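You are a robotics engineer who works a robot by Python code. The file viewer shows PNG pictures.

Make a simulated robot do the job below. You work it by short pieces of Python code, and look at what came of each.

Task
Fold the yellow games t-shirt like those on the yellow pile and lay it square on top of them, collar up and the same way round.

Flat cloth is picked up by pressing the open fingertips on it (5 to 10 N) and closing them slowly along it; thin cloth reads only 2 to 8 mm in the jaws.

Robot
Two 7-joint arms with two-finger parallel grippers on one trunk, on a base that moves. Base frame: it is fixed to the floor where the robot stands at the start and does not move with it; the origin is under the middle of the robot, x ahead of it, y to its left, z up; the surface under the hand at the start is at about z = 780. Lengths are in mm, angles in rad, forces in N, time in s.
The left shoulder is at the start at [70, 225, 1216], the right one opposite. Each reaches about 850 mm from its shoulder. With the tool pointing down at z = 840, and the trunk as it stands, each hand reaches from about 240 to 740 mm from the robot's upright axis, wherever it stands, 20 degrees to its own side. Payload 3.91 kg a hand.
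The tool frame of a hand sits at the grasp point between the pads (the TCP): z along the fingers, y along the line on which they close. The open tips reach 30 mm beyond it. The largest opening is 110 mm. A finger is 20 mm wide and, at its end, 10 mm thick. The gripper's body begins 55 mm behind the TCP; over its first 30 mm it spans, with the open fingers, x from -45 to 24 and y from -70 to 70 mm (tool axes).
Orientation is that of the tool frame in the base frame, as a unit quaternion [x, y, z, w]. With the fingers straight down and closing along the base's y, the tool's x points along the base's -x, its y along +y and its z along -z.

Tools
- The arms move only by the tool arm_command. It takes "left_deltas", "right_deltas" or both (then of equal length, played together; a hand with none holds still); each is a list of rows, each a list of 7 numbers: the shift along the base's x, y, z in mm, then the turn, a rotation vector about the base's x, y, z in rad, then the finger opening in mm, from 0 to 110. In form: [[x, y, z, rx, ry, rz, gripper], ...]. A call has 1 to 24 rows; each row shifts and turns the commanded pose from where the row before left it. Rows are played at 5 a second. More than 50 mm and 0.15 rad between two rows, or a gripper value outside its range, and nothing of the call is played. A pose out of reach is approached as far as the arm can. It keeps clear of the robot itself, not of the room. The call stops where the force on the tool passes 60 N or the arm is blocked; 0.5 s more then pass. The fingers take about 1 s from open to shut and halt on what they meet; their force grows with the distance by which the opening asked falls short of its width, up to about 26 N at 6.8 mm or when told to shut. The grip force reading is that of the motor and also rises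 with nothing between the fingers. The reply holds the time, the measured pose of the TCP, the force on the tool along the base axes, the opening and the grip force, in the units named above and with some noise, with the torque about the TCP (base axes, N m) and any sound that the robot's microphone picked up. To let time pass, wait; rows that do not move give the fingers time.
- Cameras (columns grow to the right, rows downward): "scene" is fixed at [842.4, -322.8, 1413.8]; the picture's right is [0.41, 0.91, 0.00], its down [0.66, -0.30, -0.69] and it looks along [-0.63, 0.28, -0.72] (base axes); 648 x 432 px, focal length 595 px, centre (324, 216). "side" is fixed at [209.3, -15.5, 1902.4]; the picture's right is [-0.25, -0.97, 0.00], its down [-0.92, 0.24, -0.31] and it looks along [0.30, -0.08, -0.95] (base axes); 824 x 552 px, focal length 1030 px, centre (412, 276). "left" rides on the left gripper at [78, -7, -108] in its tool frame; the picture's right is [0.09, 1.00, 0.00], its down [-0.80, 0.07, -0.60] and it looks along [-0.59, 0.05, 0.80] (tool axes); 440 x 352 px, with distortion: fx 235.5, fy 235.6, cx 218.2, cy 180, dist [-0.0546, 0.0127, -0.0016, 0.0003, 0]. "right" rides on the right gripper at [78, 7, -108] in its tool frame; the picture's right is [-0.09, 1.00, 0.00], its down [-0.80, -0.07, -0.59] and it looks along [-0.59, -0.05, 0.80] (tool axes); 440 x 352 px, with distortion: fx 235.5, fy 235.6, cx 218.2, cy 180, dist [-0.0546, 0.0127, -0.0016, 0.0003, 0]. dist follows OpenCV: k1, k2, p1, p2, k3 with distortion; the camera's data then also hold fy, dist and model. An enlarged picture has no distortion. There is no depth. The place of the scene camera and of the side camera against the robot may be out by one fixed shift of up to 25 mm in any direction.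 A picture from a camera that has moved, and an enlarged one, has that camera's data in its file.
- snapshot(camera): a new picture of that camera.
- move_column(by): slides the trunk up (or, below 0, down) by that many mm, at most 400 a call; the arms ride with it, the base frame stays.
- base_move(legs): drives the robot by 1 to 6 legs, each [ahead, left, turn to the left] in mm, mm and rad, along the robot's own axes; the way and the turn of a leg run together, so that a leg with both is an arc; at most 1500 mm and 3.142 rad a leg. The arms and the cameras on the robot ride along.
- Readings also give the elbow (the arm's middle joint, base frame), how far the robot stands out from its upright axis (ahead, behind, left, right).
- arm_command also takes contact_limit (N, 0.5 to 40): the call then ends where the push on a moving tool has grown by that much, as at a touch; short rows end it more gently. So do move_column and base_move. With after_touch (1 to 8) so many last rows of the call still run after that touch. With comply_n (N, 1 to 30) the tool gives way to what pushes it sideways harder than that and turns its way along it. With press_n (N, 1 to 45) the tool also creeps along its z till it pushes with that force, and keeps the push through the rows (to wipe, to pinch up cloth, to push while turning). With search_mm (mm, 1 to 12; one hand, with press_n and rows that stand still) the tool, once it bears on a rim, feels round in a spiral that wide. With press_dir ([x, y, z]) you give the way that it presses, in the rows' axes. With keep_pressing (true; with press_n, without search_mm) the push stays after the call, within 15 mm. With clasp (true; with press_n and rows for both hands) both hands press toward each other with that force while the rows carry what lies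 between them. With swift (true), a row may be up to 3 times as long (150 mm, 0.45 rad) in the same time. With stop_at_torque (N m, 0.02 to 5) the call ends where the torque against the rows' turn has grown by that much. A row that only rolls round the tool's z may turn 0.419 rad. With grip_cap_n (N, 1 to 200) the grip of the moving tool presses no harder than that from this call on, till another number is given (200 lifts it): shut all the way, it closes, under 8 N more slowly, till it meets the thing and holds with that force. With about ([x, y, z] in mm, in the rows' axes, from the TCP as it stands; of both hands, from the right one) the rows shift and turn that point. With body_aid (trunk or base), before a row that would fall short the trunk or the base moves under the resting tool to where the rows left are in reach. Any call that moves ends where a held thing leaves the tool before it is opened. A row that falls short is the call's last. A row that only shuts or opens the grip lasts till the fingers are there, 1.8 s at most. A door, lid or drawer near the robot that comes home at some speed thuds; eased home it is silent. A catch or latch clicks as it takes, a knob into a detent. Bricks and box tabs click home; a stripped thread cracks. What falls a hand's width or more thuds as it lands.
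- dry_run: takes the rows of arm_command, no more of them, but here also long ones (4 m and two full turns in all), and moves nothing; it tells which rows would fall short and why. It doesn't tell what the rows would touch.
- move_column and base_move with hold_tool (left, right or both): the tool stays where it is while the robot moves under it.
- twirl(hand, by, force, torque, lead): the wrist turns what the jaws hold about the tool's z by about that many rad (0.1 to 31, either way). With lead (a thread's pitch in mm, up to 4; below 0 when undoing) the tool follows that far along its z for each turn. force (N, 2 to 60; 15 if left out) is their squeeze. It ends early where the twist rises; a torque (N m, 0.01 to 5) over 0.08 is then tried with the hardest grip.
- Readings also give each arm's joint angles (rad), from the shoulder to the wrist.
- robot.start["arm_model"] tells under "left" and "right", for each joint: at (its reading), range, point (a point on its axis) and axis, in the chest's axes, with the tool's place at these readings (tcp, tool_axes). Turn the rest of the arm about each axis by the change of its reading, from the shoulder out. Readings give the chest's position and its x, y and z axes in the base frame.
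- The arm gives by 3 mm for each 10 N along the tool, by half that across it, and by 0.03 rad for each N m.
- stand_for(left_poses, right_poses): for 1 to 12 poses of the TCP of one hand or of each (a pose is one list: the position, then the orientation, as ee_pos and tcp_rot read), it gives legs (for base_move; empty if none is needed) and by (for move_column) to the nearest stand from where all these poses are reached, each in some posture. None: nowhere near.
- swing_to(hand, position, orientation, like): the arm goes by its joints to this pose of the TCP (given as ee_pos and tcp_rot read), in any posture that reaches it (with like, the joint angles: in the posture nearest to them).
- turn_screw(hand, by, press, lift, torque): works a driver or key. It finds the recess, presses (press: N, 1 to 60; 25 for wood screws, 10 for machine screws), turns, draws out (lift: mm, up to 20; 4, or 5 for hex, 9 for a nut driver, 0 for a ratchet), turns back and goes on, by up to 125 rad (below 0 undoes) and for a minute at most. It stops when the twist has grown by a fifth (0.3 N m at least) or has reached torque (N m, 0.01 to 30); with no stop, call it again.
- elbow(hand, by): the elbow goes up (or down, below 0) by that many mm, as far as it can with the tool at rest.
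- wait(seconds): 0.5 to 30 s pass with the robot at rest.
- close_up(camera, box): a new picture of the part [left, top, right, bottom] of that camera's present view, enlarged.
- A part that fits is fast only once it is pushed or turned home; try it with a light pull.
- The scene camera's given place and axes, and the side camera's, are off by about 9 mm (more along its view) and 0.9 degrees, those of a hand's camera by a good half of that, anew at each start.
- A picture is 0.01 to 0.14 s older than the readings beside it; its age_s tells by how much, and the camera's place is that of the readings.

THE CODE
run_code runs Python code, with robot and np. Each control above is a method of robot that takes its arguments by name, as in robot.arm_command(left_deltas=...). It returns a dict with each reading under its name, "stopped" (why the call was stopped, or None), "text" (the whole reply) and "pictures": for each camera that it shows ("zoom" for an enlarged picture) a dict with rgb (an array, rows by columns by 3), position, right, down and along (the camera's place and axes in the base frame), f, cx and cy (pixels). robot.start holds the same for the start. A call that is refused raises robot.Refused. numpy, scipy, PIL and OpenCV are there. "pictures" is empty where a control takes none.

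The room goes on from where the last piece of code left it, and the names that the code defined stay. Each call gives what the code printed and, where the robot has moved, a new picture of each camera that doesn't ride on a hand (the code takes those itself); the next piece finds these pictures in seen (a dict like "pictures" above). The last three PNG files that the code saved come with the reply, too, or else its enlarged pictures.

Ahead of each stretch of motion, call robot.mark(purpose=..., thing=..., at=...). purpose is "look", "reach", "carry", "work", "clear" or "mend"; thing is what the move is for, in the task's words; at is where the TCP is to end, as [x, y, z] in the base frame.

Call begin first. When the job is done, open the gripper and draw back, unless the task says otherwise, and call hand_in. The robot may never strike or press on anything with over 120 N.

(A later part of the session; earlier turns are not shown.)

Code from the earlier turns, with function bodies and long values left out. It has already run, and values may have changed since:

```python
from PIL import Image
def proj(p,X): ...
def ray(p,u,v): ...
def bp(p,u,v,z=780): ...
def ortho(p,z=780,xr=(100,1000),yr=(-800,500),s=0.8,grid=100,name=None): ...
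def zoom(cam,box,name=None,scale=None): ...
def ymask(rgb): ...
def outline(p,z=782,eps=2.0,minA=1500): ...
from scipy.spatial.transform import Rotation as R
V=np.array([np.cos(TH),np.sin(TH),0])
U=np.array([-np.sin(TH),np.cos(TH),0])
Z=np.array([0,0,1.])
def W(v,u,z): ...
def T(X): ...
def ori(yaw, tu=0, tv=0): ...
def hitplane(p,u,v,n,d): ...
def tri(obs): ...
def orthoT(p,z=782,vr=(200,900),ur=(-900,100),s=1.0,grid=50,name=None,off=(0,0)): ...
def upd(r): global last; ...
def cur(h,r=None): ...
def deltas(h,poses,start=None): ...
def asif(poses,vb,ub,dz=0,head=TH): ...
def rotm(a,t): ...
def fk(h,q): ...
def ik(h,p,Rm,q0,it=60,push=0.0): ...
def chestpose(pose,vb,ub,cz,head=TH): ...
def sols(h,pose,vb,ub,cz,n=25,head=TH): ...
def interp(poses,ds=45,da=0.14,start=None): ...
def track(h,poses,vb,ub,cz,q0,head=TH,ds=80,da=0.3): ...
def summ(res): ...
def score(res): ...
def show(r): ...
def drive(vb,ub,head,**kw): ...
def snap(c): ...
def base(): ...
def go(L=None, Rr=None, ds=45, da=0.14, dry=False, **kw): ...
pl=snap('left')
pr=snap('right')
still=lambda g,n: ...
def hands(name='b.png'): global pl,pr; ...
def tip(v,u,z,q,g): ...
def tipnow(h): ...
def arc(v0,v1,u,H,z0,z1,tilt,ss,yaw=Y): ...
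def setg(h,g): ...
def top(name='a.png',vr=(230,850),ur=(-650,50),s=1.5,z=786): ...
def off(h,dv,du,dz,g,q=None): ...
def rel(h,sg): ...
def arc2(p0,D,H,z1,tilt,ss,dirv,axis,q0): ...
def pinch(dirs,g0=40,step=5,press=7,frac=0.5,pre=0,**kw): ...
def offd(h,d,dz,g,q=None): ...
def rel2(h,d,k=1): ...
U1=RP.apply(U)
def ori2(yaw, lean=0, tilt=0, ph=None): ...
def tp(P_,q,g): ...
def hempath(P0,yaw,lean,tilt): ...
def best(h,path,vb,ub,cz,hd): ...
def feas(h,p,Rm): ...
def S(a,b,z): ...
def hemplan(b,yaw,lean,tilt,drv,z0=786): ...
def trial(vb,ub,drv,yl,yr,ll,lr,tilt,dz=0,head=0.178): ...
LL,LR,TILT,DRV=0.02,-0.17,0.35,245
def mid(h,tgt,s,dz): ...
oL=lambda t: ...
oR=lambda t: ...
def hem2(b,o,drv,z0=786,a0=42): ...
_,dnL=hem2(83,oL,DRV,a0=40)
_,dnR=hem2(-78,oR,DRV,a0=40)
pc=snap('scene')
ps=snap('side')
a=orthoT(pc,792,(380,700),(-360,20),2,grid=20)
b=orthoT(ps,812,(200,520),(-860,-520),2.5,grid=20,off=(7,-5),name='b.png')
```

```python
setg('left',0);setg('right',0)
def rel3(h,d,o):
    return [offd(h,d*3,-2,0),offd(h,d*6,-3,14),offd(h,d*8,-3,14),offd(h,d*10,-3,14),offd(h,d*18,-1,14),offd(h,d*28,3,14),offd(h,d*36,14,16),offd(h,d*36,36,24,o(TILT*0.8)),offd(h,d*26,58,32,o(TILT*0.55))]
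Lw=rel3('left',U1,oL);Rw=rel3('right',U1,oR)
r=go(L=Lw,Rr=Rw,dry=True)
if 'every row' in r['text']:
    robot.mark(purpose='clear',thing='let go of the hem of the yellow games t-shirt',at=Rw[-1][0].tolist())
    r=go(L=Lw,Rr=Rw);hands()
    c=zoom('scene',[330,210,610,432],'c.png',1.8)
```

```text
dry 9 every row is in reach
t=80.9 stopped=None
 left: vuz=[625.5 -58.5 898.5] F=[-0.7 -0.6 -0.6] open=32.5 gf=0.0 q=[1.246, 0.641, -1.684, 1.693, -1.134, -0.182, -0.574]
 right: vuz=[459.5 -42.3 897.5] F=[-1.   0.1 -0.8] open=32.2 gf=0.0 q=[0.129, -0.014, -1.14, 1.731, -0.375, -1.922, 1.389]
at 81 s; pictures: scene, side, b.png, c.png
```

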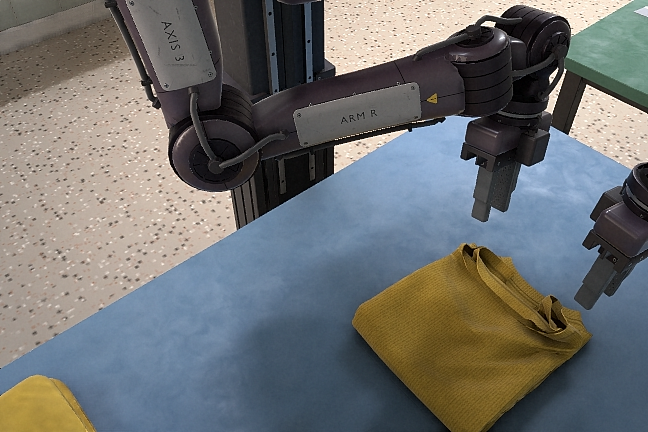

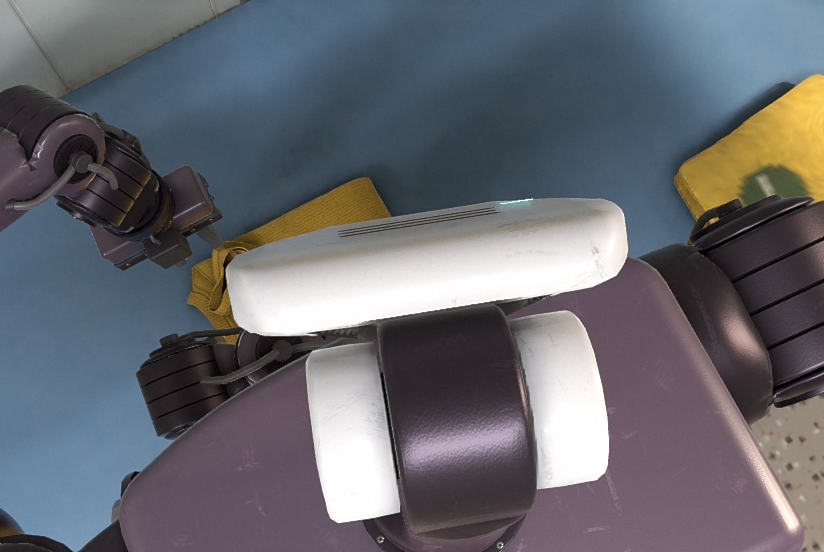

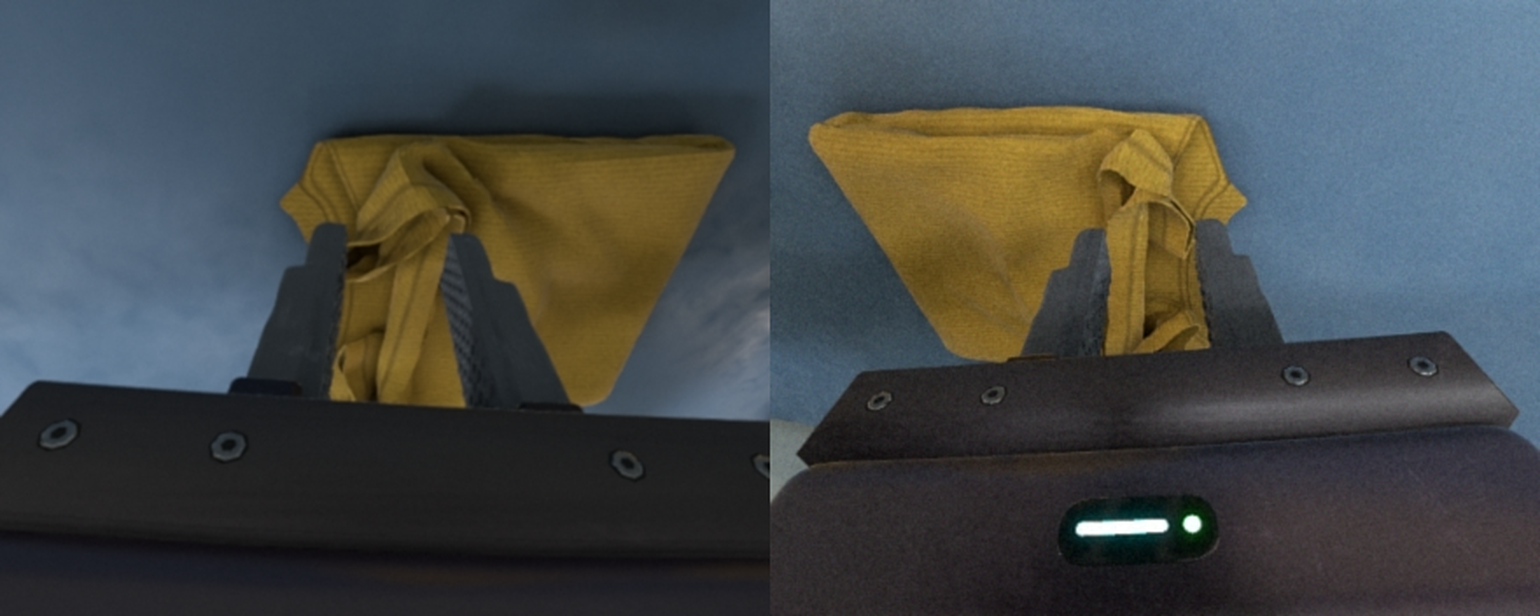

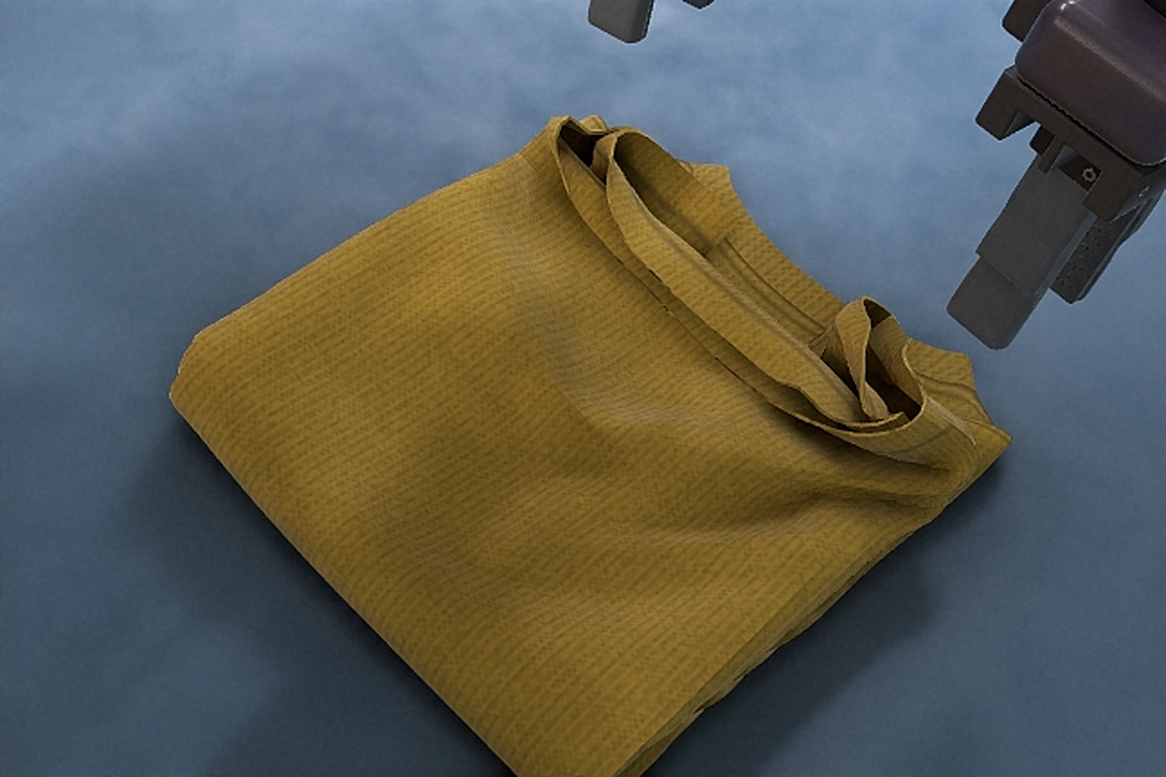

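```python
def frame(ph):
    Rp=R.from_rotvec(Z*ph);return Rp.apply(V),Rp.apply(U)
PB,PP_=-0.06,0.02
VB,UB=frame(PB);VP,UP=frame(PP_)
F0=W(528,-266,0)      # middle of the bundle's fold edge
G0=W(354,-567,0)      # middle of the pile's fold edge
def B(a,b,z): return F0+UB*a+VB*b+Z*z
def G(a,b,z): return G0+UP*a+VP*b+Z*z
def plan(h,tilt_end,ll,lr,yr=0.0):
    b=79 if h=='left' else -79
    o=(lambda t,ph:ori2(np.pi,ll,t,ph)) if h=='left' else (lambda t,ph:ori2(yr,lr,t,ph))
    pin=[tp(B(17,b,845),o(-0.2,PB),40),tp(B(17,b,786),o(-0.2,PB),40),tp(B(30,b,789),o(-0.2,PB),0),tp(B(10,b,860),o(-0.15,PB),0),tp(B(-10,b,945),o(0,PB),0)]
    lay=[tp(G(-265,b,1065),o(0,PP_),0),tp(G(-265,b,1030),o(0,PP_),0),tp(G(-170,b,990),o(tilt_end*0.3,PP_),0),tp(G(-85,b,920),o(tilt_end*0.7,PP_),0),tp(G(-25,b,835),o(tilt_end,PP_),0),tp(G(10,b,850),o(tilt_end,PP_),30),tp(G(10,b,930),o(tilt_end*0.5,PP_),30)]
    return pin,lay
def trial2(A,Bb,tilt_end,ll,lr,dzB=120):
    a={}
    for h in('left','right'):
        pin,lay=plan(h,tilt_end,ll,lr)
        a[h+'_deltas']=deltas(h,asif(pin,A[0],A[1],0,A[2])+asif(lay,Bb[0],Bb[1],dzB,Bb[2]))
    return robot.dry_run(**a)['text']
for args in [((170,-300,0.2),(-20,-680,0.28),0.45,0.02,-0.17),((170,-300,0.2),(0,-640,0.28),0.45,0.02,-0.17),((170,-260,0.2),(-20,-620,0.28),0.45,0.0,-0.17),((170,-260,0.2),(20,-600,0.28),0.5,0.0,-0.17),((170,-260,0.2),(0,-560,0.1),0.5,0.0,-0.17),((170,-260,0.2),(40,-480,-0.1),0.5,0.0,-0.17)]:
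    print(args,trial2(*args),'\n')
```

```text
((170, -300, 0.2), (-20, -680, 0.28), 0.45, 0.02, -0.17) left hand would fall short: row 7 (row 7: the arm would meet the robot's body; short by 12.0 mm and 0.0 rad; another posture of the arm reaches the last pose; with body_aid the robot looks for a place from which the rows are in reach)
right hand would fall short: row 10, 11, 12 (row 10: the arm would meet the robot's body; short by 27.0 mm and 0.035 rad; another posture of the arm reaches the last pose; with body_aid the robot looks for a place from which the rows are in reach) 

((170, -300, 0.2), (0, -640, 0.28), 0.45, 0.02, -0.17) left hand would fall short: row 6, 7 (row 6: the arm would meet the robot's body; short by 34.0 mm and 0.0 rad; another posture of the arm reaches the last pose; with body_aid the robot looks for a place from which the rows are in reach)
right hand would fall short: row 6, 7, 8, 11 (row 6: the arm would meet the robot's body; short by 170.0 mm and 0.0 rad; another posture of the arm reaches the last pose; with body_aid the robot looks for a place from which the rows are in reach) 

((170, -260, 0.2), (-20, -620, 0.28), 0.45, 0.0, -0.17) left hand would fall short: row 6, 7, 8 (row 6: the arm would meet the robot's body; short by 56.0 mm and 0.0 rad; another posture of the arm reaches the last pose; with body_aid the robot looks for a place from which the rows are in reach)
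right hand would fall short: row 6 (row 6: the arm would meet the robot's body; short by 62.0 mm and 0.0 rad; another posture of the arm reaches the last pose; with body_aid the robot looks for a place from which the rows are in reach) 

((170, -260, 0.2), (20, -600, 0.28), 0.5, 0.0, -0.17) left hand would fall short: row 6, 7, 8 (row 6: the arm would meet the robot's body; short by 61.0 mm and 0.0 rad; another posture of the arm reaches the last pose; with body_aid the robot looks for a place from which the rows are in reach)
right hand would fall short: row 6, 7, 8 (row 6: the arm would meet the robot's body; short by 213.0 mm and 0.0 rad; another posture of the arm reaches the last pose; with body_aid the robot looks for a place from which the rows are in reach) 

((170, -260, 0.2), (0, -560, 0.1), 0.5, 0.0, -0.17) left hand would fall short: row 6, 7 (row 6: the arm would meet the robot's body; short by 41.0 mm and 0.035 rad; another posture of the arm reaches the last pose; with body_aid the robot looks for a place from which the rows are in reach)
right hand would fall short: row 6, 7 (row 6: the arm would meet the robot's body; short by 94.0 mm and 0.07 rad; another posture of the arm reaches the last pose; with body_aid the robot looks for a place from which the rows are in reach) 

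((170, -260, 0.2), (40, -480, -0.1), 0.5, 0.0, -0.17) left hand would fall short: row 6, 7 (row 6: the arm would meet the robot's body; short by 41.0 mm and 0.087 rad; another posture of the arm reaches the last pose; with body_aid the robot looks for a place from which the rows are in reach)
right hand would fall short: row 6, 7, 8 (row 6: the arm would meet the robot's body; short by 143.0 mm and 0.209 rad; another posture of the arm reaches the last pose; with body_aid the robot looks for a place from which the rows are in reach)
at 81 s; pictures: scene, side
```

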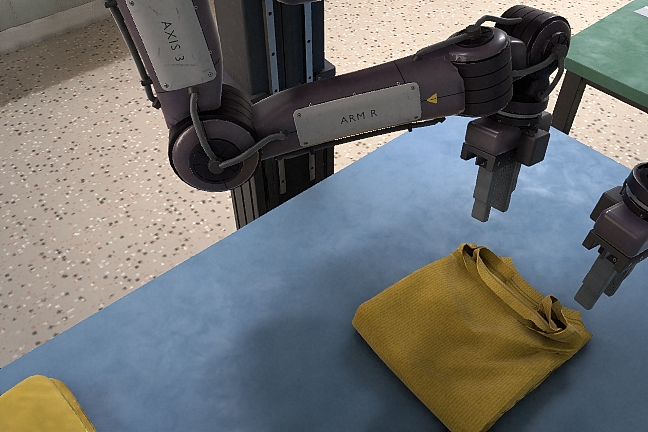

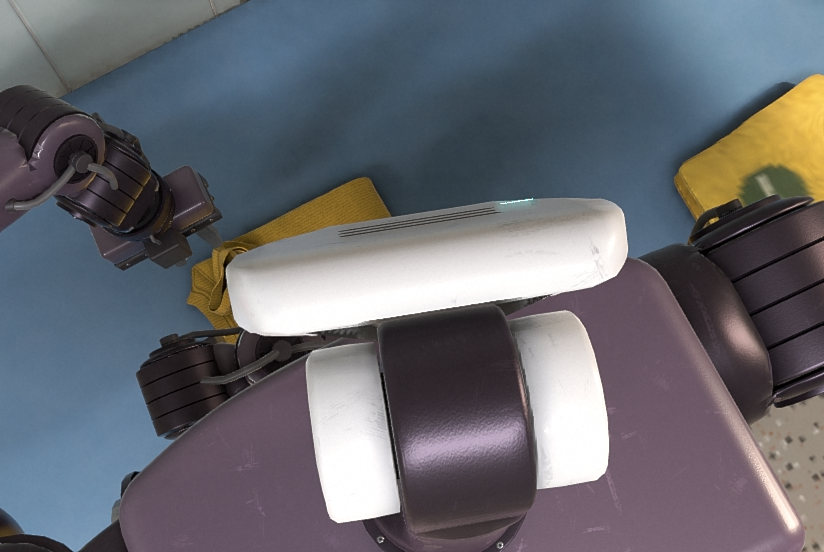

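```python
def plan(h,tilt_end,ll,lr,yr=0.0,drv=140):
    b=79 if h=='left' else -79
    o=(lambda t,ph:ori2(np.pi,ll,t,ph)) if h=='left' else (lambda t,ph:ori2(yr,lr,t,ph))
    pin=[tp(B(17,b,845),o(-0.2,PB),40),tp(B(17,b,786),o(-0.2,PB),40),tp(B(30,b,789),o(-0.2,PB),0),tp(B(20,b,860),o(-0.15,PB),0),tp(B(10,b,945),o(0,PB),0)]
    hang=[tp(G(-270,b,1065),o(0,PP_),0),tp(G(-270,b,1010),o(0,PP_),0)]
    lay=[tp(G(-270+drv,b,1010),o(0,PP_),0),tp(G(-70,b,930),o(tilt_end*0.5,PP_),0),tp(G(-25,b,835),o(tilt_end,PP_),0),tp(G(10,b,850),o(tilt_end,PP_),30),tp(G(10,b,930),o(tilt_end*0.5,PP_),30)]
    return pin,hang,lay
def trial2(A,Bb,tilt_end,ll,lr,drv,dzB=120):
    a={}
    for h in('left','right'):
        pin,hang,lay=plan(h,tilt_end,ll,lr,0,drv)
        a[h+'_deltas']=deltas(h,asif(pin,A[0],A[1],0,A[2])+asif(hang,Bb[0],Bb[1],dzB,Bb[2])+asif(lay,Bb[0],Bb[1]+drv,dzB,Bb[2]))
    return robot.dry_run(**a)['text']
for args in [((170,-260,0.2),(0,-760,0.28),0.45,0.02,-0.17,160),((170,-260,0.2),(0,-790,0.30),0.45,0.02,-0.17,160),((170,-240,0.2),(-15,-780,0.30),0.5,0.02,-0.17,180),((170,-240,0.2),(20,-780,0.30),0.5,0.02,-0.17,180)]:
    print(args,trial2(*args),'\n')
```

```text
((170, -260, 0.2), (0, -760, 0.28), 0.45, 0.02, -0.17, 160) right hand would fall short: row 6, 7 (row 6: the arm would meet the robot's body; short by 37.0 mm and 0.0 rad; another posture of the arm reaches the last pose; with body_aid the robot looks for a place from which the rows are in reach) 

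((170, -260, 0.2), (0, -790, 0.3), 0.45, 0.02, -0.17, 160) right hand would fall short: row 6 (row 6: the arm would meet the robot's body; short by 9.0 mm and 0.0 rad; another posture of the arm reaches the last pose; with body_aid the robot looks for a place from which the rows are in reach) 

((170, -240, 0.2), (-15, -780, 0.3), 0.5, 0.02, -0.17, 180) every row is in reach 

((170, -240, 0.2), (20, -780, 0.3), 0.5, 0.02, -0.17, 180) right hand would fall short: row 6, 7 (row 6: the arm would meet the robot's body; short by 50.0 mm and 0.017 rad; another posture of the arm reaches the last pose; with body_aid the robot looks for a place from which the rows are in reach)
at 81 s; pictures: scene, side
```

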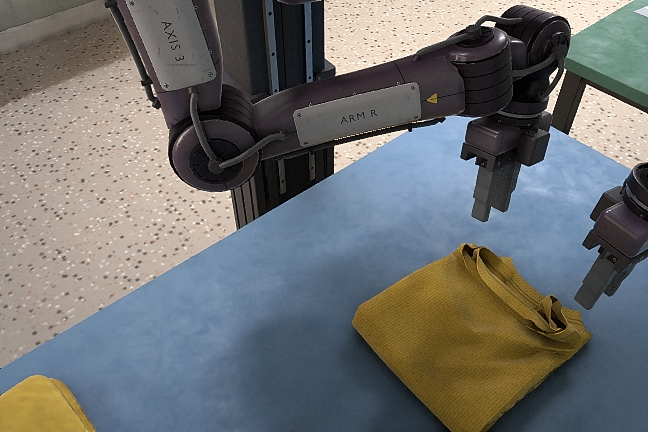

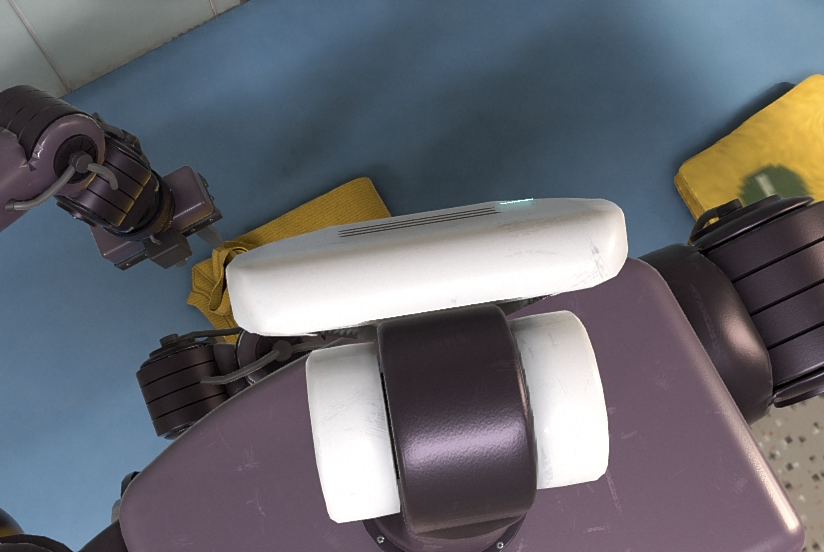

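```python
LL,LR=0.02,-0.17
pinL,_,_=plan('left',0.5,LL,LR);pinR,_,_=plan('right',0.5,LL,LR)
robot.mark(purpose='reach',thing='folded yellow games t-shirt, both corners of its fold',at=pinR[0][0].tolist())
r=drive(170,-245,0.2);show(r);print(base())
r=go(L=[pinL[0]],Rr=[pinR[0]],ds=25);hands()
a=orthoT(pl,795,(380,700),(-360,20),2,grid=20);b=orthoT(pr,795,(380,700),(-360,20),2,grid=20)
Image.fromarray(np.hstack([a,b])).save('a.png')
print(tipnow('left'),tipnow('right'))
```

```text
t=82.8 stopped=None
 left: vuz=[ 609.9 -184.6  898.6] F=[-3.3 -1.  -0.5] open=32.5 gf=0.0 q=[1.246, 0.641, -1.684, 1.693, -1.134, -0.182, -0.574]
 right: vuz=[ 443.2 -173.   898.1] F=[-2.2 -0.1 -0.4] open=32.2 gf=0.0 q=[0.131, -0.012, -1.143, 1.733, -0.374, -1.922, 1.393]
(np.float64(168.28829524558006), np.float64(-247.122438648004), 1321.4, 0.204)
t=84.8 stopped=None
 left: vuz=[ 606.3 -261.7  874.9] F=[ 0.7  0.3 -0.7] open=38.3 gf=0.1 q=[1.363, 0.028, -1.943, 1.274, -1.347, -0.127, -0.262]
 right: vuz=[ 444.7 -250.6  874.3] F=[-1.  -0.9  0.6] open=38.3 gf=0.1 q=[-0.223, 0.288, -0.768, 2.059, -0.408, -1.426, 1.229]
[ 606.09 -255.75  845.5 ] [ 450.16 -245.02  845.32]
at 85 s; pictures: scene, side, b.png, a.png
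```

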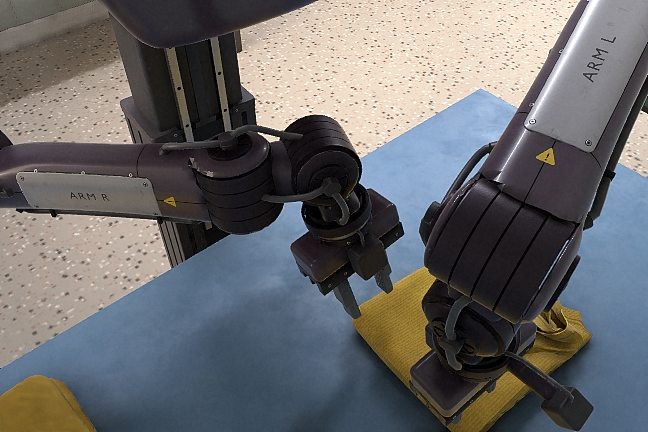

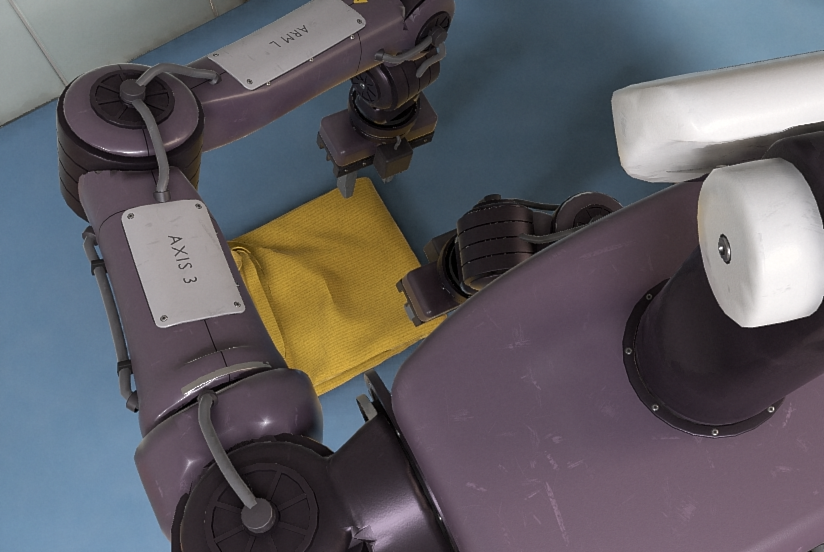

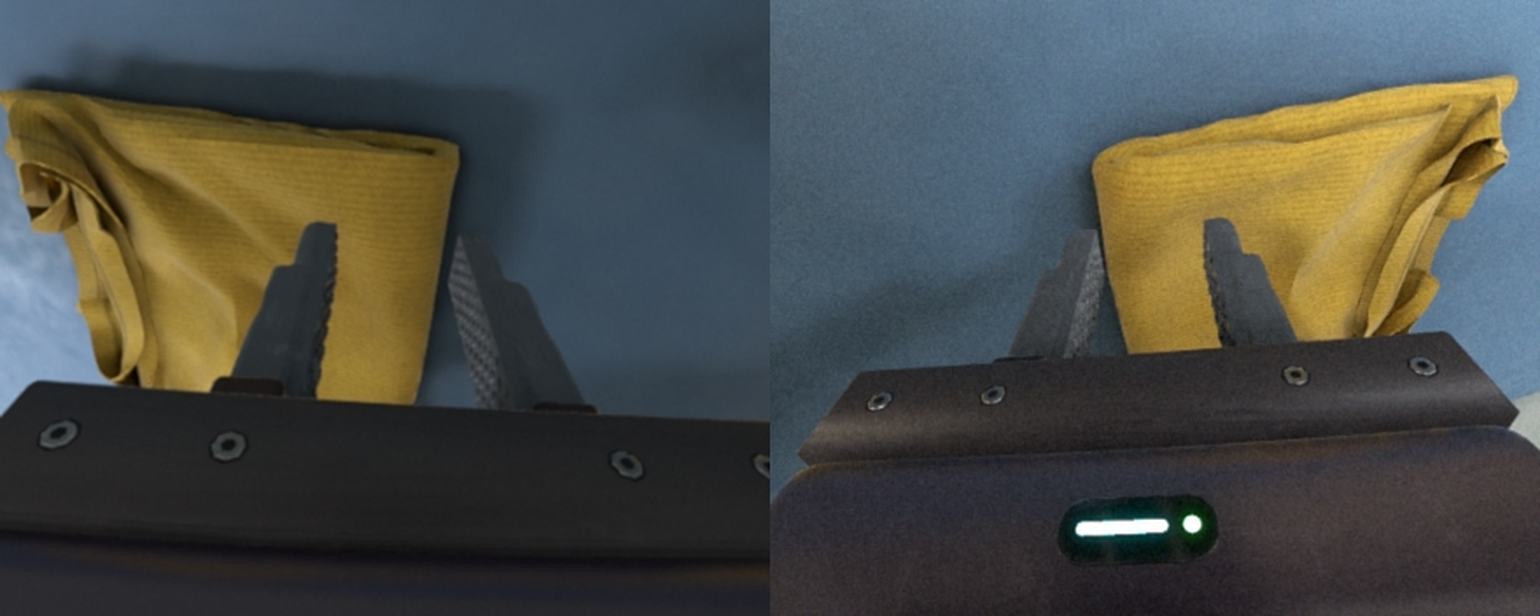

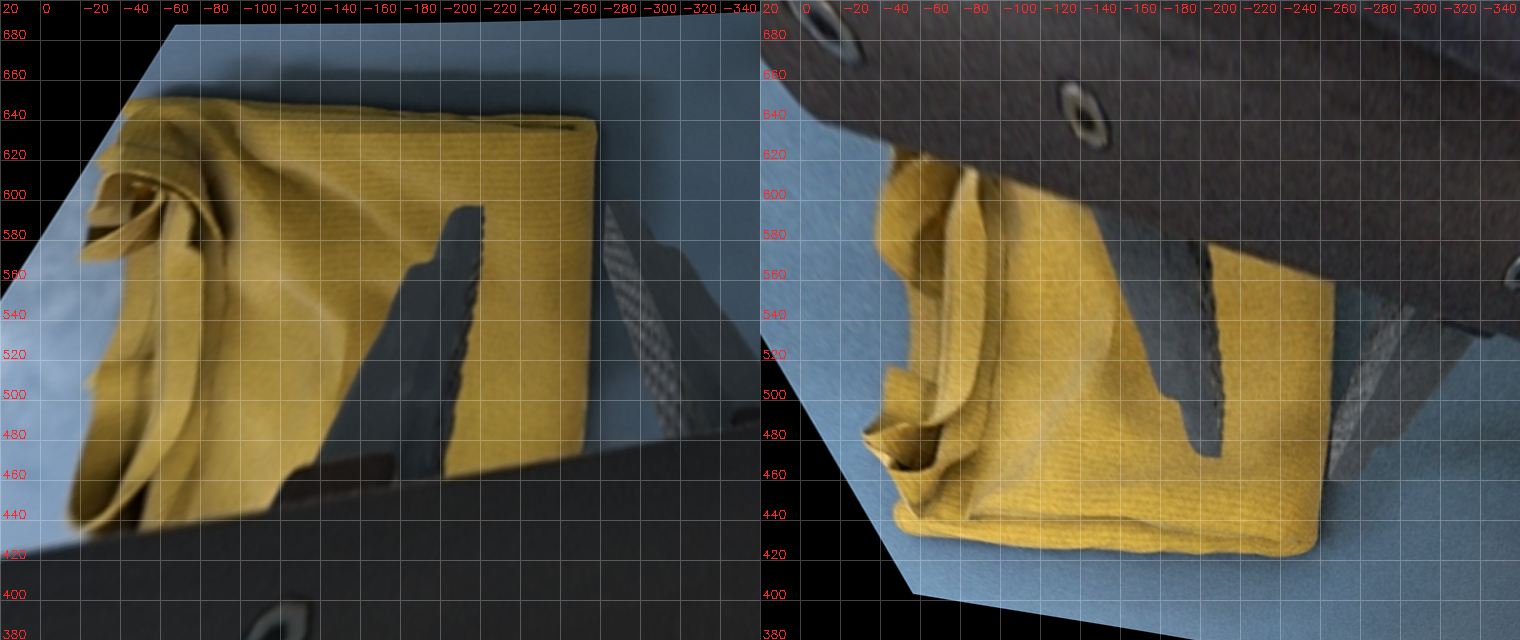

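```python
F0=W(530,-268,0)
pL=lambda t,ph=PB:ori2(np.pi,LL,t,ph);pR=lambda t,ph=PB:ori2(0,LR,t,ph)
r=go(L=[tp(B(14,80,z),pL(-0.2),42) for z in(825,808,797)],Rr=[tp(B(17,-80,z),pR(-0.2),42) for z in(825,808,797)])
r=upd(robot.arm_command(left_deltas=still(42,8),right_deltas=still(42,8),press_n=8,press_dir=[0,0,-1]));show(r)
print(tipnow('left'),tipnow('right'))
a=zoom('left',[140,60,320,220]);b=zoom('right',[130,60,310,220])
Image.fromarray(np.hstack([a['rgb'],b['rgb']])).resize((1540,616),Image.LANCZOS).save('b.png')
c=zoom('scene',[320,260,480,432],'c.png',1.6)
```

```text
t=86.6 stopped=None
 left: vuz=[ 612.5 -263.6  826.6] F=[-2.  -0.9  0.6] open=42.3 gf=0.0 q=[1.309, -0.049, -2.063, 1.119, -1.225, -0.084, -0.321]
 right: vuz=[ 446.3 -250.2  825.2] F=[-1.7 -1.9  0.2] open=42.3 gf=0.1 q=[-0.152, 0.344, -0.853, 1.923, -0.342, -1.285, 1.248]
t=88.3 stopped=None
 left: vuz=[ 612.4 -263.5  816.8] F=[-1.   1.3  9.1] open=41.8 gf=0.0 q=[1.286, -0.063, -2.077, 1.079, -1.208, -0.084, -0.339]
 right: vuz=[ 445.8 -249.7  816.4] F=[ 0.2 -2.4  7.9] open=42.3 gf=0.3 q=[-0.134, 0.349, -0.876, 1.894, -0.321, -1.262, 1.248]
[ 612.16 -257.5   787.4 ] [ 451.14 -244.27  787.39]
at 88 s; pictures: scene, side, b.png, c.png
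```

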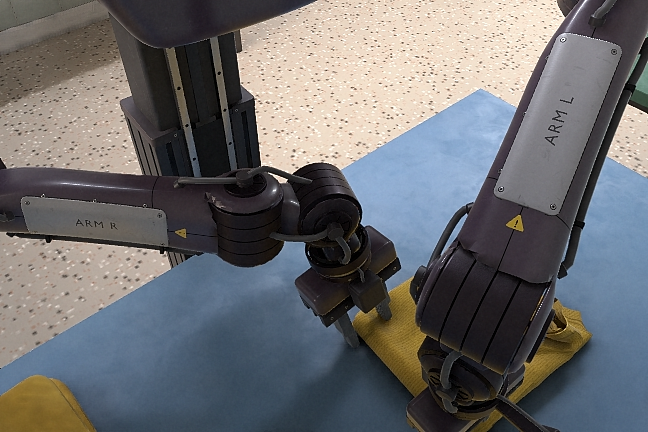

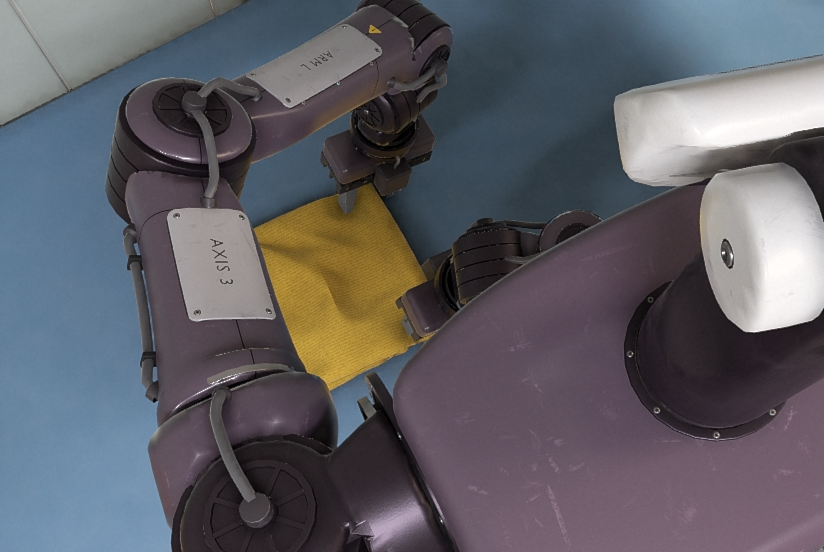

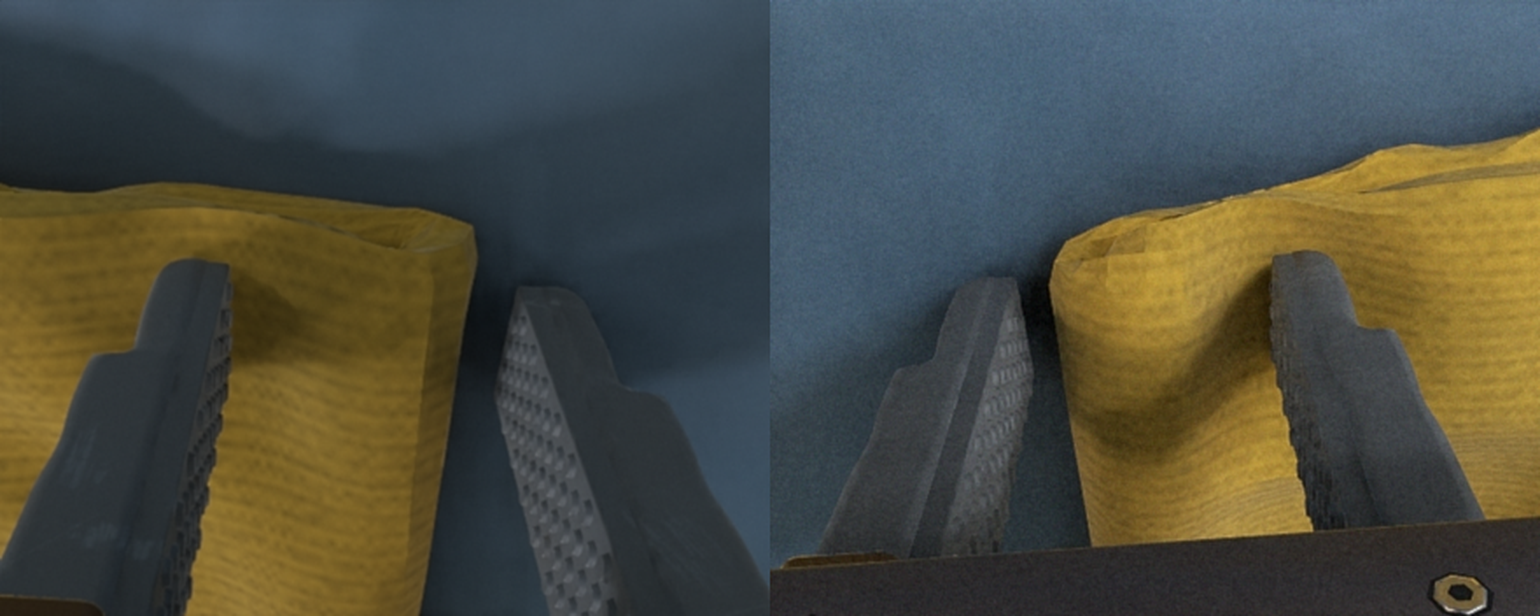

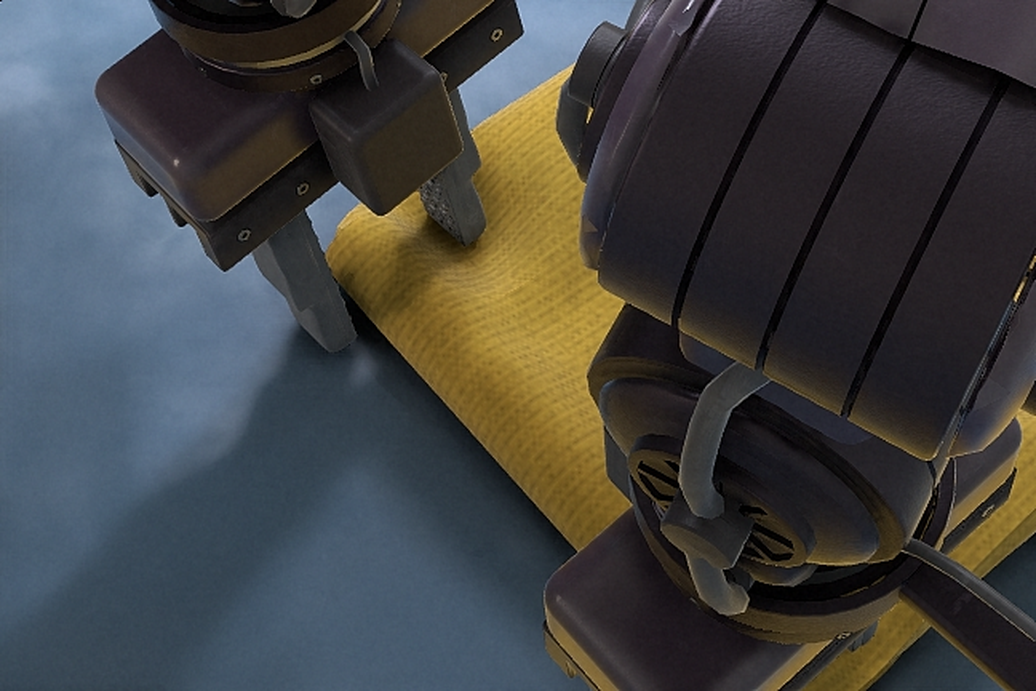

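```python
robot.mark(purpose='work',thing='pinch the fold of the folded yellow games t-shirt',at=tp(B(33,-80,788),pR(-0.2),0)[0].tolist())
r=pinch({'left':UB,'right':UB},g0=42,step=4.2,frac=0.40,pre=0,press=8,press_dir=[0,0,-1])
print(tipnow('left'),tipnow('right'))
a=zoom('left',[140,60,320,220]);b=zoom('right',[130,60,310,220])
Image.fromarray(np.hstack([a['rgb'],b['rgb']])).resize((1540,616),Image.LANCZOS).save('b.png')
c=zoom('scene',[320,260,480,432],'c.png',1.6)
```

```text
t=91.2 stopped=None
 left: vuz=[ 613.1 -249.1  817.2] F=[-4.2 -1.8  8.6] open=8.1 gf=17.1 q=[1.297, -0.014, -2.077, 1.134, -1.199, -0.099, -0.34]
 right: vuz=[ 446.9 -233.6  817.1] F=[ 1.7 -3.5  7.1] open=8.7 gf=21.7 q=[-0.101, 0.326, -0.925, 1.868, -0.284, -1.262, 1.255]
[ 612.97 -243.15  787.8 ] [ 452.37 -227.73  788.2 ]
at 91 s; pictures: scene, side, b.png, c.png
```

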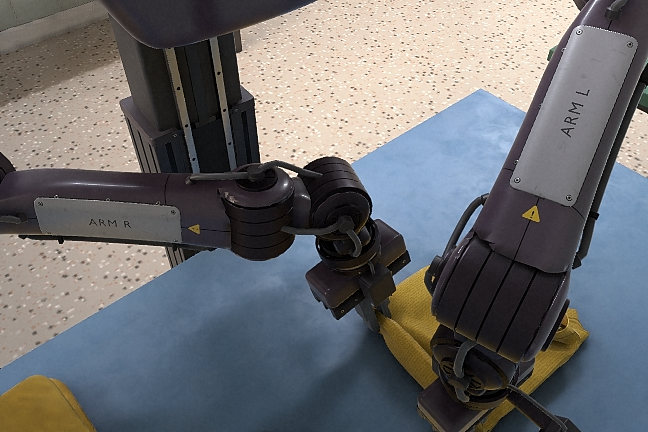

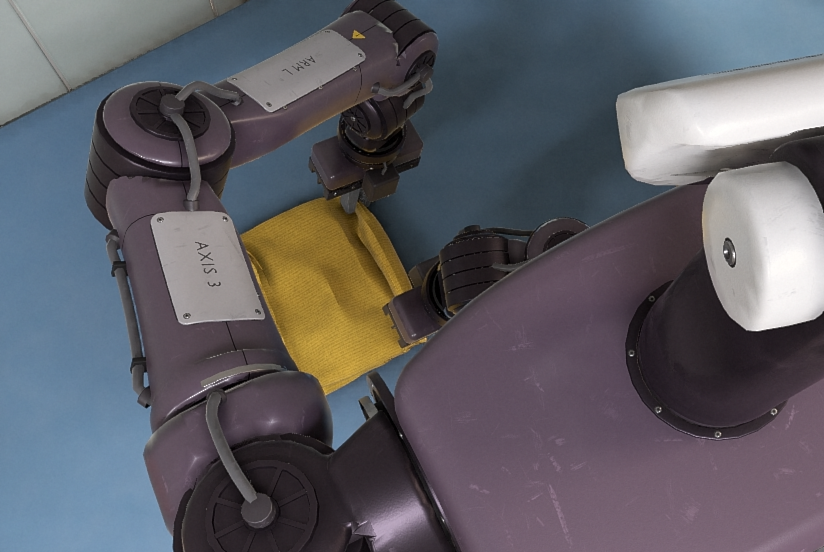

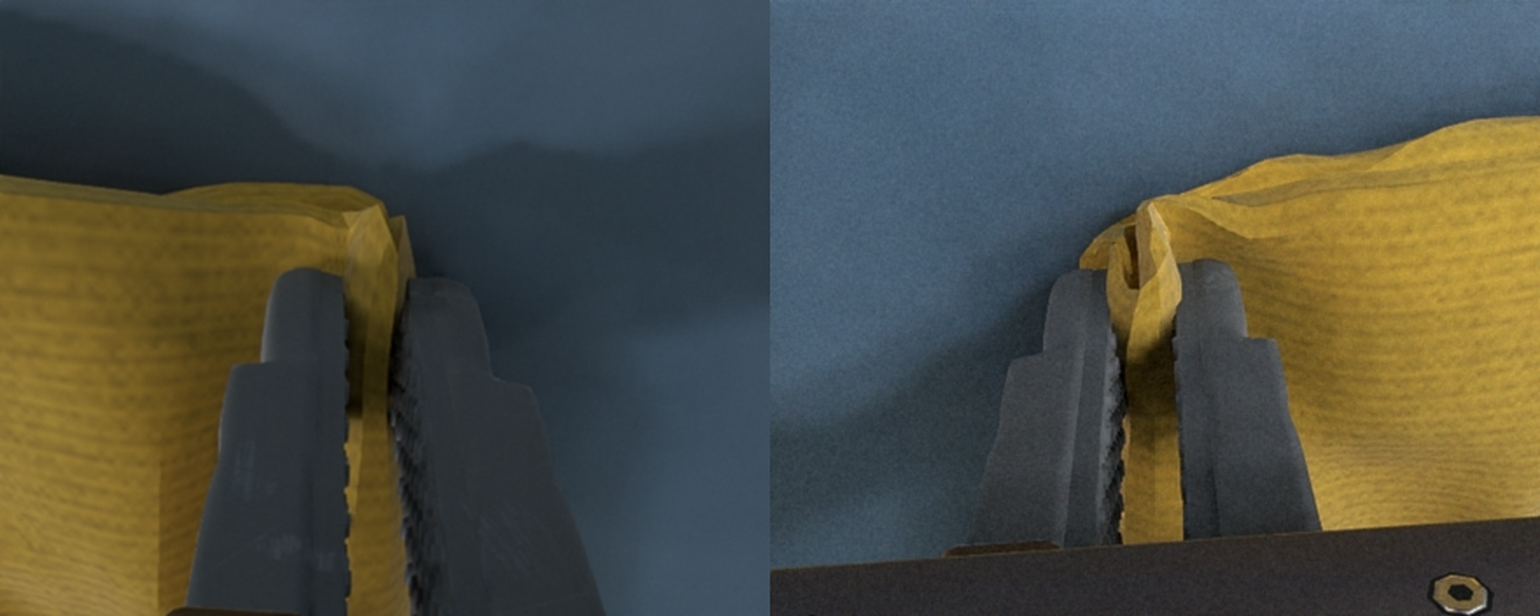

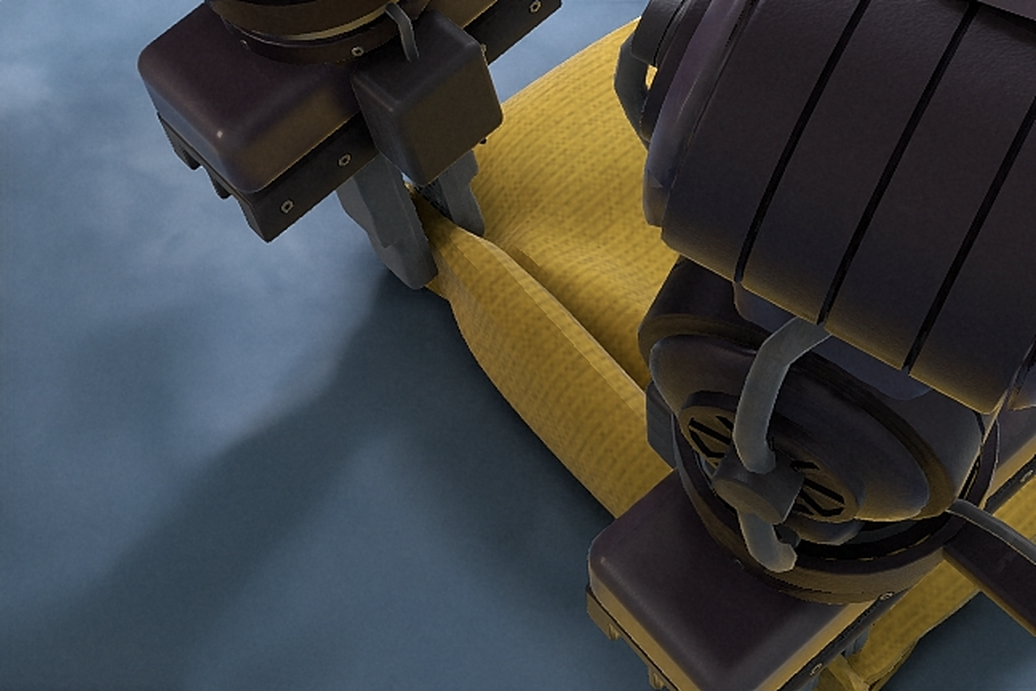

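```python
setg('left',0);setg('right',0)
robot.mark(purpose='carry',thing='folded yellow games t-shirt to the yellow pile',at=tp(G(-25,-80,835),pR(0.5,PP_),0)[0].tolist())
Lw=[tp(B(32,80.5,805),pL(-0.19),0),tp(B(32,81,870),pL(-0.12),0),tp(B(32,81,945),pL(0),0)]
Rw=[tp(B(35,-80,805),pR(-0.19),0),tp(B(34,-80,870),pR(-0.12),0),tp(B(32,-80,945),pR(0),0)]
r=go(L=Lw,Rr=Rw,dry=True)
if 'every row' in r['text']:
    r=go(L=Lw,Rr=Rw,ds=25)
    if not r['stopped']:
        r=upd(robot.move_column(by=min(120,r['trunk travel left (down, up)'][1]-2)));show(r)
    print(tipnow('left'),tipnow('right'));hands()
    c=zoom('scene',[200,120,520,432],'c.png',1.6)
```

```text
dry 5 every row is in reach
t=93.9 stopped=None
 left: vuz=[ 612.9 -238.1  972.1] F=[-1.4 -0.5 -1.4] open=7.5 gf=15.7 q=[1.655, 0.298, -1.955, 1.67, -1.215, 0.063, -0.182]
 right: vuz=[ 446.5 -232.   970.4] F=[-0.4 -0.8 -0.3] open=7.8 gf=19.4 q=[-0.049, 0.124, -0.934, 2.149, -0.309, -1.937, 1.208]
t=95.9 stopped=None
 left: vuz=[ 614.1 -238.4 1091.4] F=[-2.2  0.4 -0.6] open=7.5 gf=15.7 q=[1.658, 0.302, -1.958, 1.677, -1.208, 0.063, -0.18]
 right: vuz=[ 447.5 -232.1 1089.9] F=[-0.  -1.6 -1.1] open=7.8 gf=19.9 q=[-0.059, 0.11, -0.918, 2.147, -0.342, -1.943, 1.222]
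[ 613.47 -238.31 1061.41] [ 452.49 -232.66 1060.33]
at 96 s; pictures: scene, side, b.png, c.png
```

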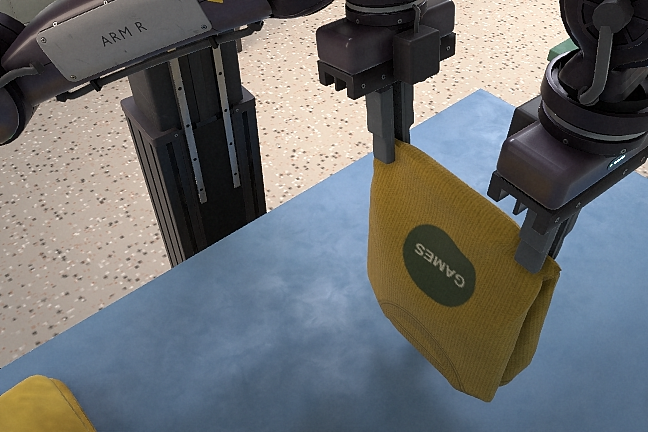

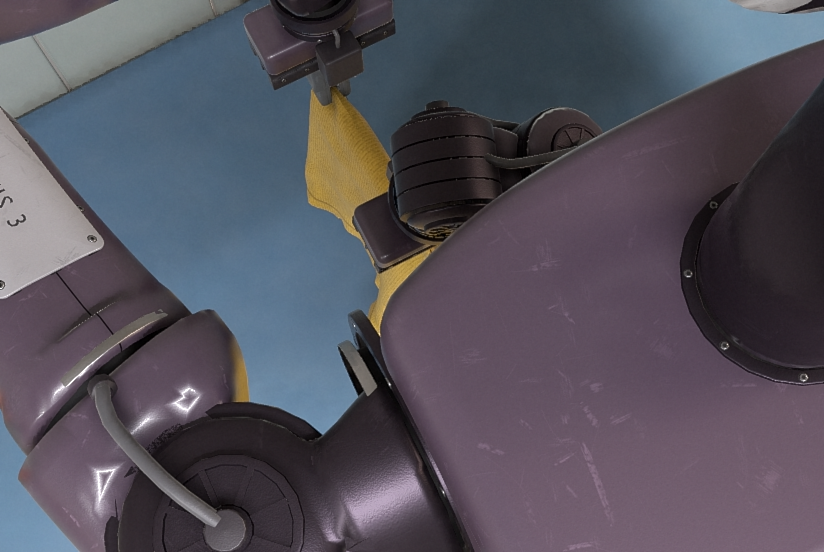

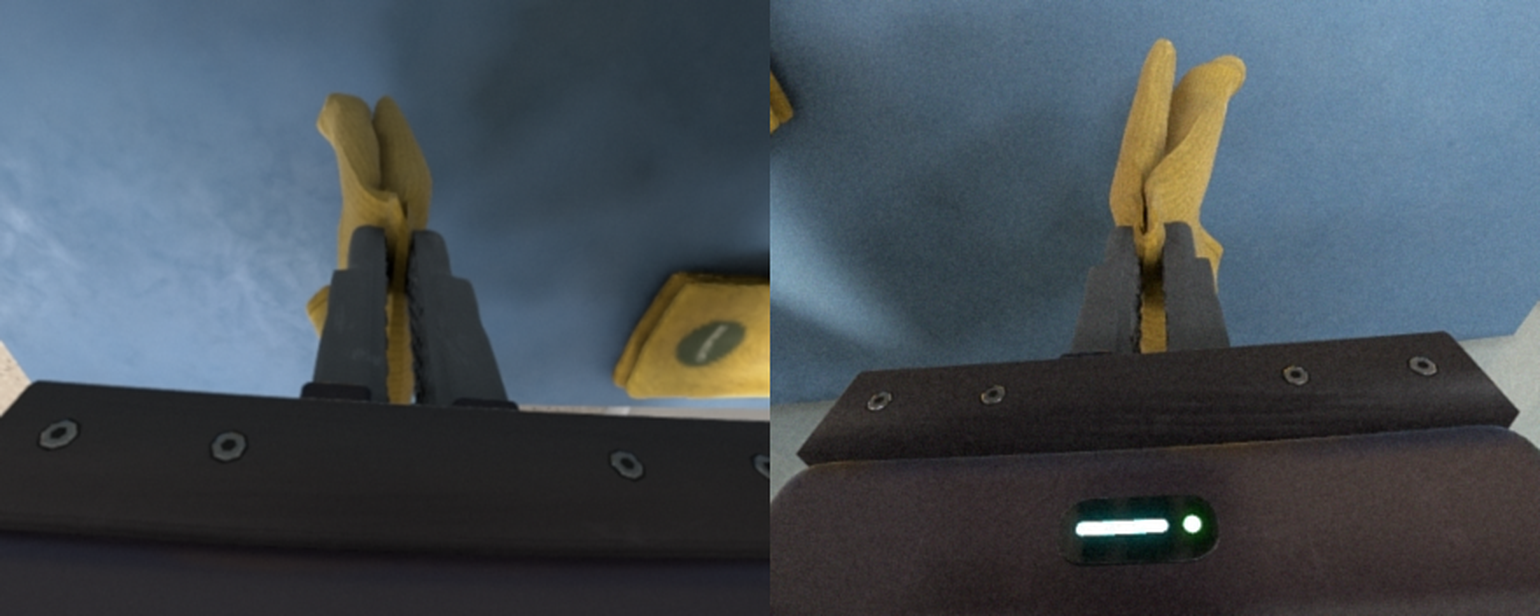

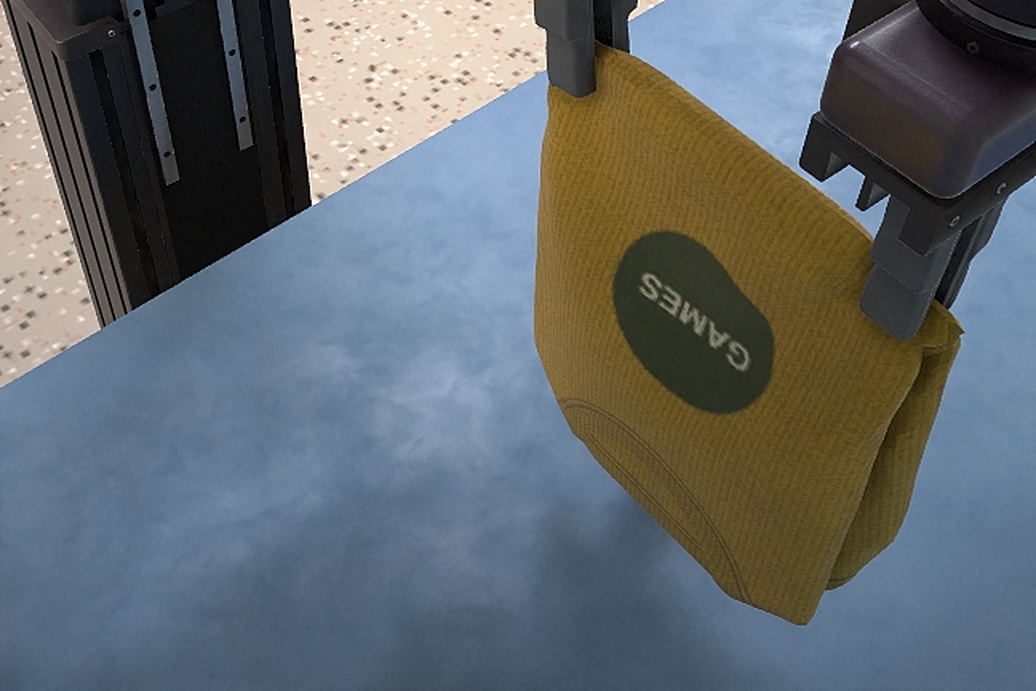

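```python
cs=c
def px(p,u,v,s): return u/s,v/s
for n,uv in dict(shoulder_far=(808,625),collar_far=(727,594),collar_near=(575,435),shoulder_near=(537,352),hem_far=(835,590),tipR=(575,95),tipL=(895,335),top_mid=(750,135),edge_far=(918,360)).items():
    print(n,T(hitplane(cs,uv[0]/1.6,uv[1]/1.6,U,-246)).round())
print('tri far shoulder',T(tri([(cs,808/1.6,625/1.6),(pl,385/1.75,98/1.75)])[0]))
print('tri near shoulder',T(tri([(cs,537/1.6,352/1.6),(pr,(1163-770)/1.75,40/1.75)])[0]))
z1=zoom('side',[270,70,470,350],'a.png',1.5)
a=zoom('left',[150,30,300,220]);b=zoom('right',[160,10,310,220])
Image.fromarray(np.hstack([a['rgb'],b['rgb']])).resize((1540,616),Image.LANCZOS).save('b.png')
a=orthoT(pl,812,(150,520),(-860,-500),2,grid=20,name='c.png')
```

```text
shoulder_far [ 618. -246.  868.]
collar_far [ 578. -246.  838.]
collar_near [ 473. -246.  853.]
shoulder_near [ 442. -246.  891.]
hem_far [ 623. -246.  907.]
tipR [ 451. -246. 1066.]
tipL [ 606. -246. 1061.]
top_mid [ 533. -246. 1102.]
edge_far [ 616. -246. 1058.]
tri far shoulder [ 626.23 -239.03  854.37]
tri near shoulder [ 422.59 -220.82  850.63]
at 98 s; pictures: a.png, b.png, c.png
```

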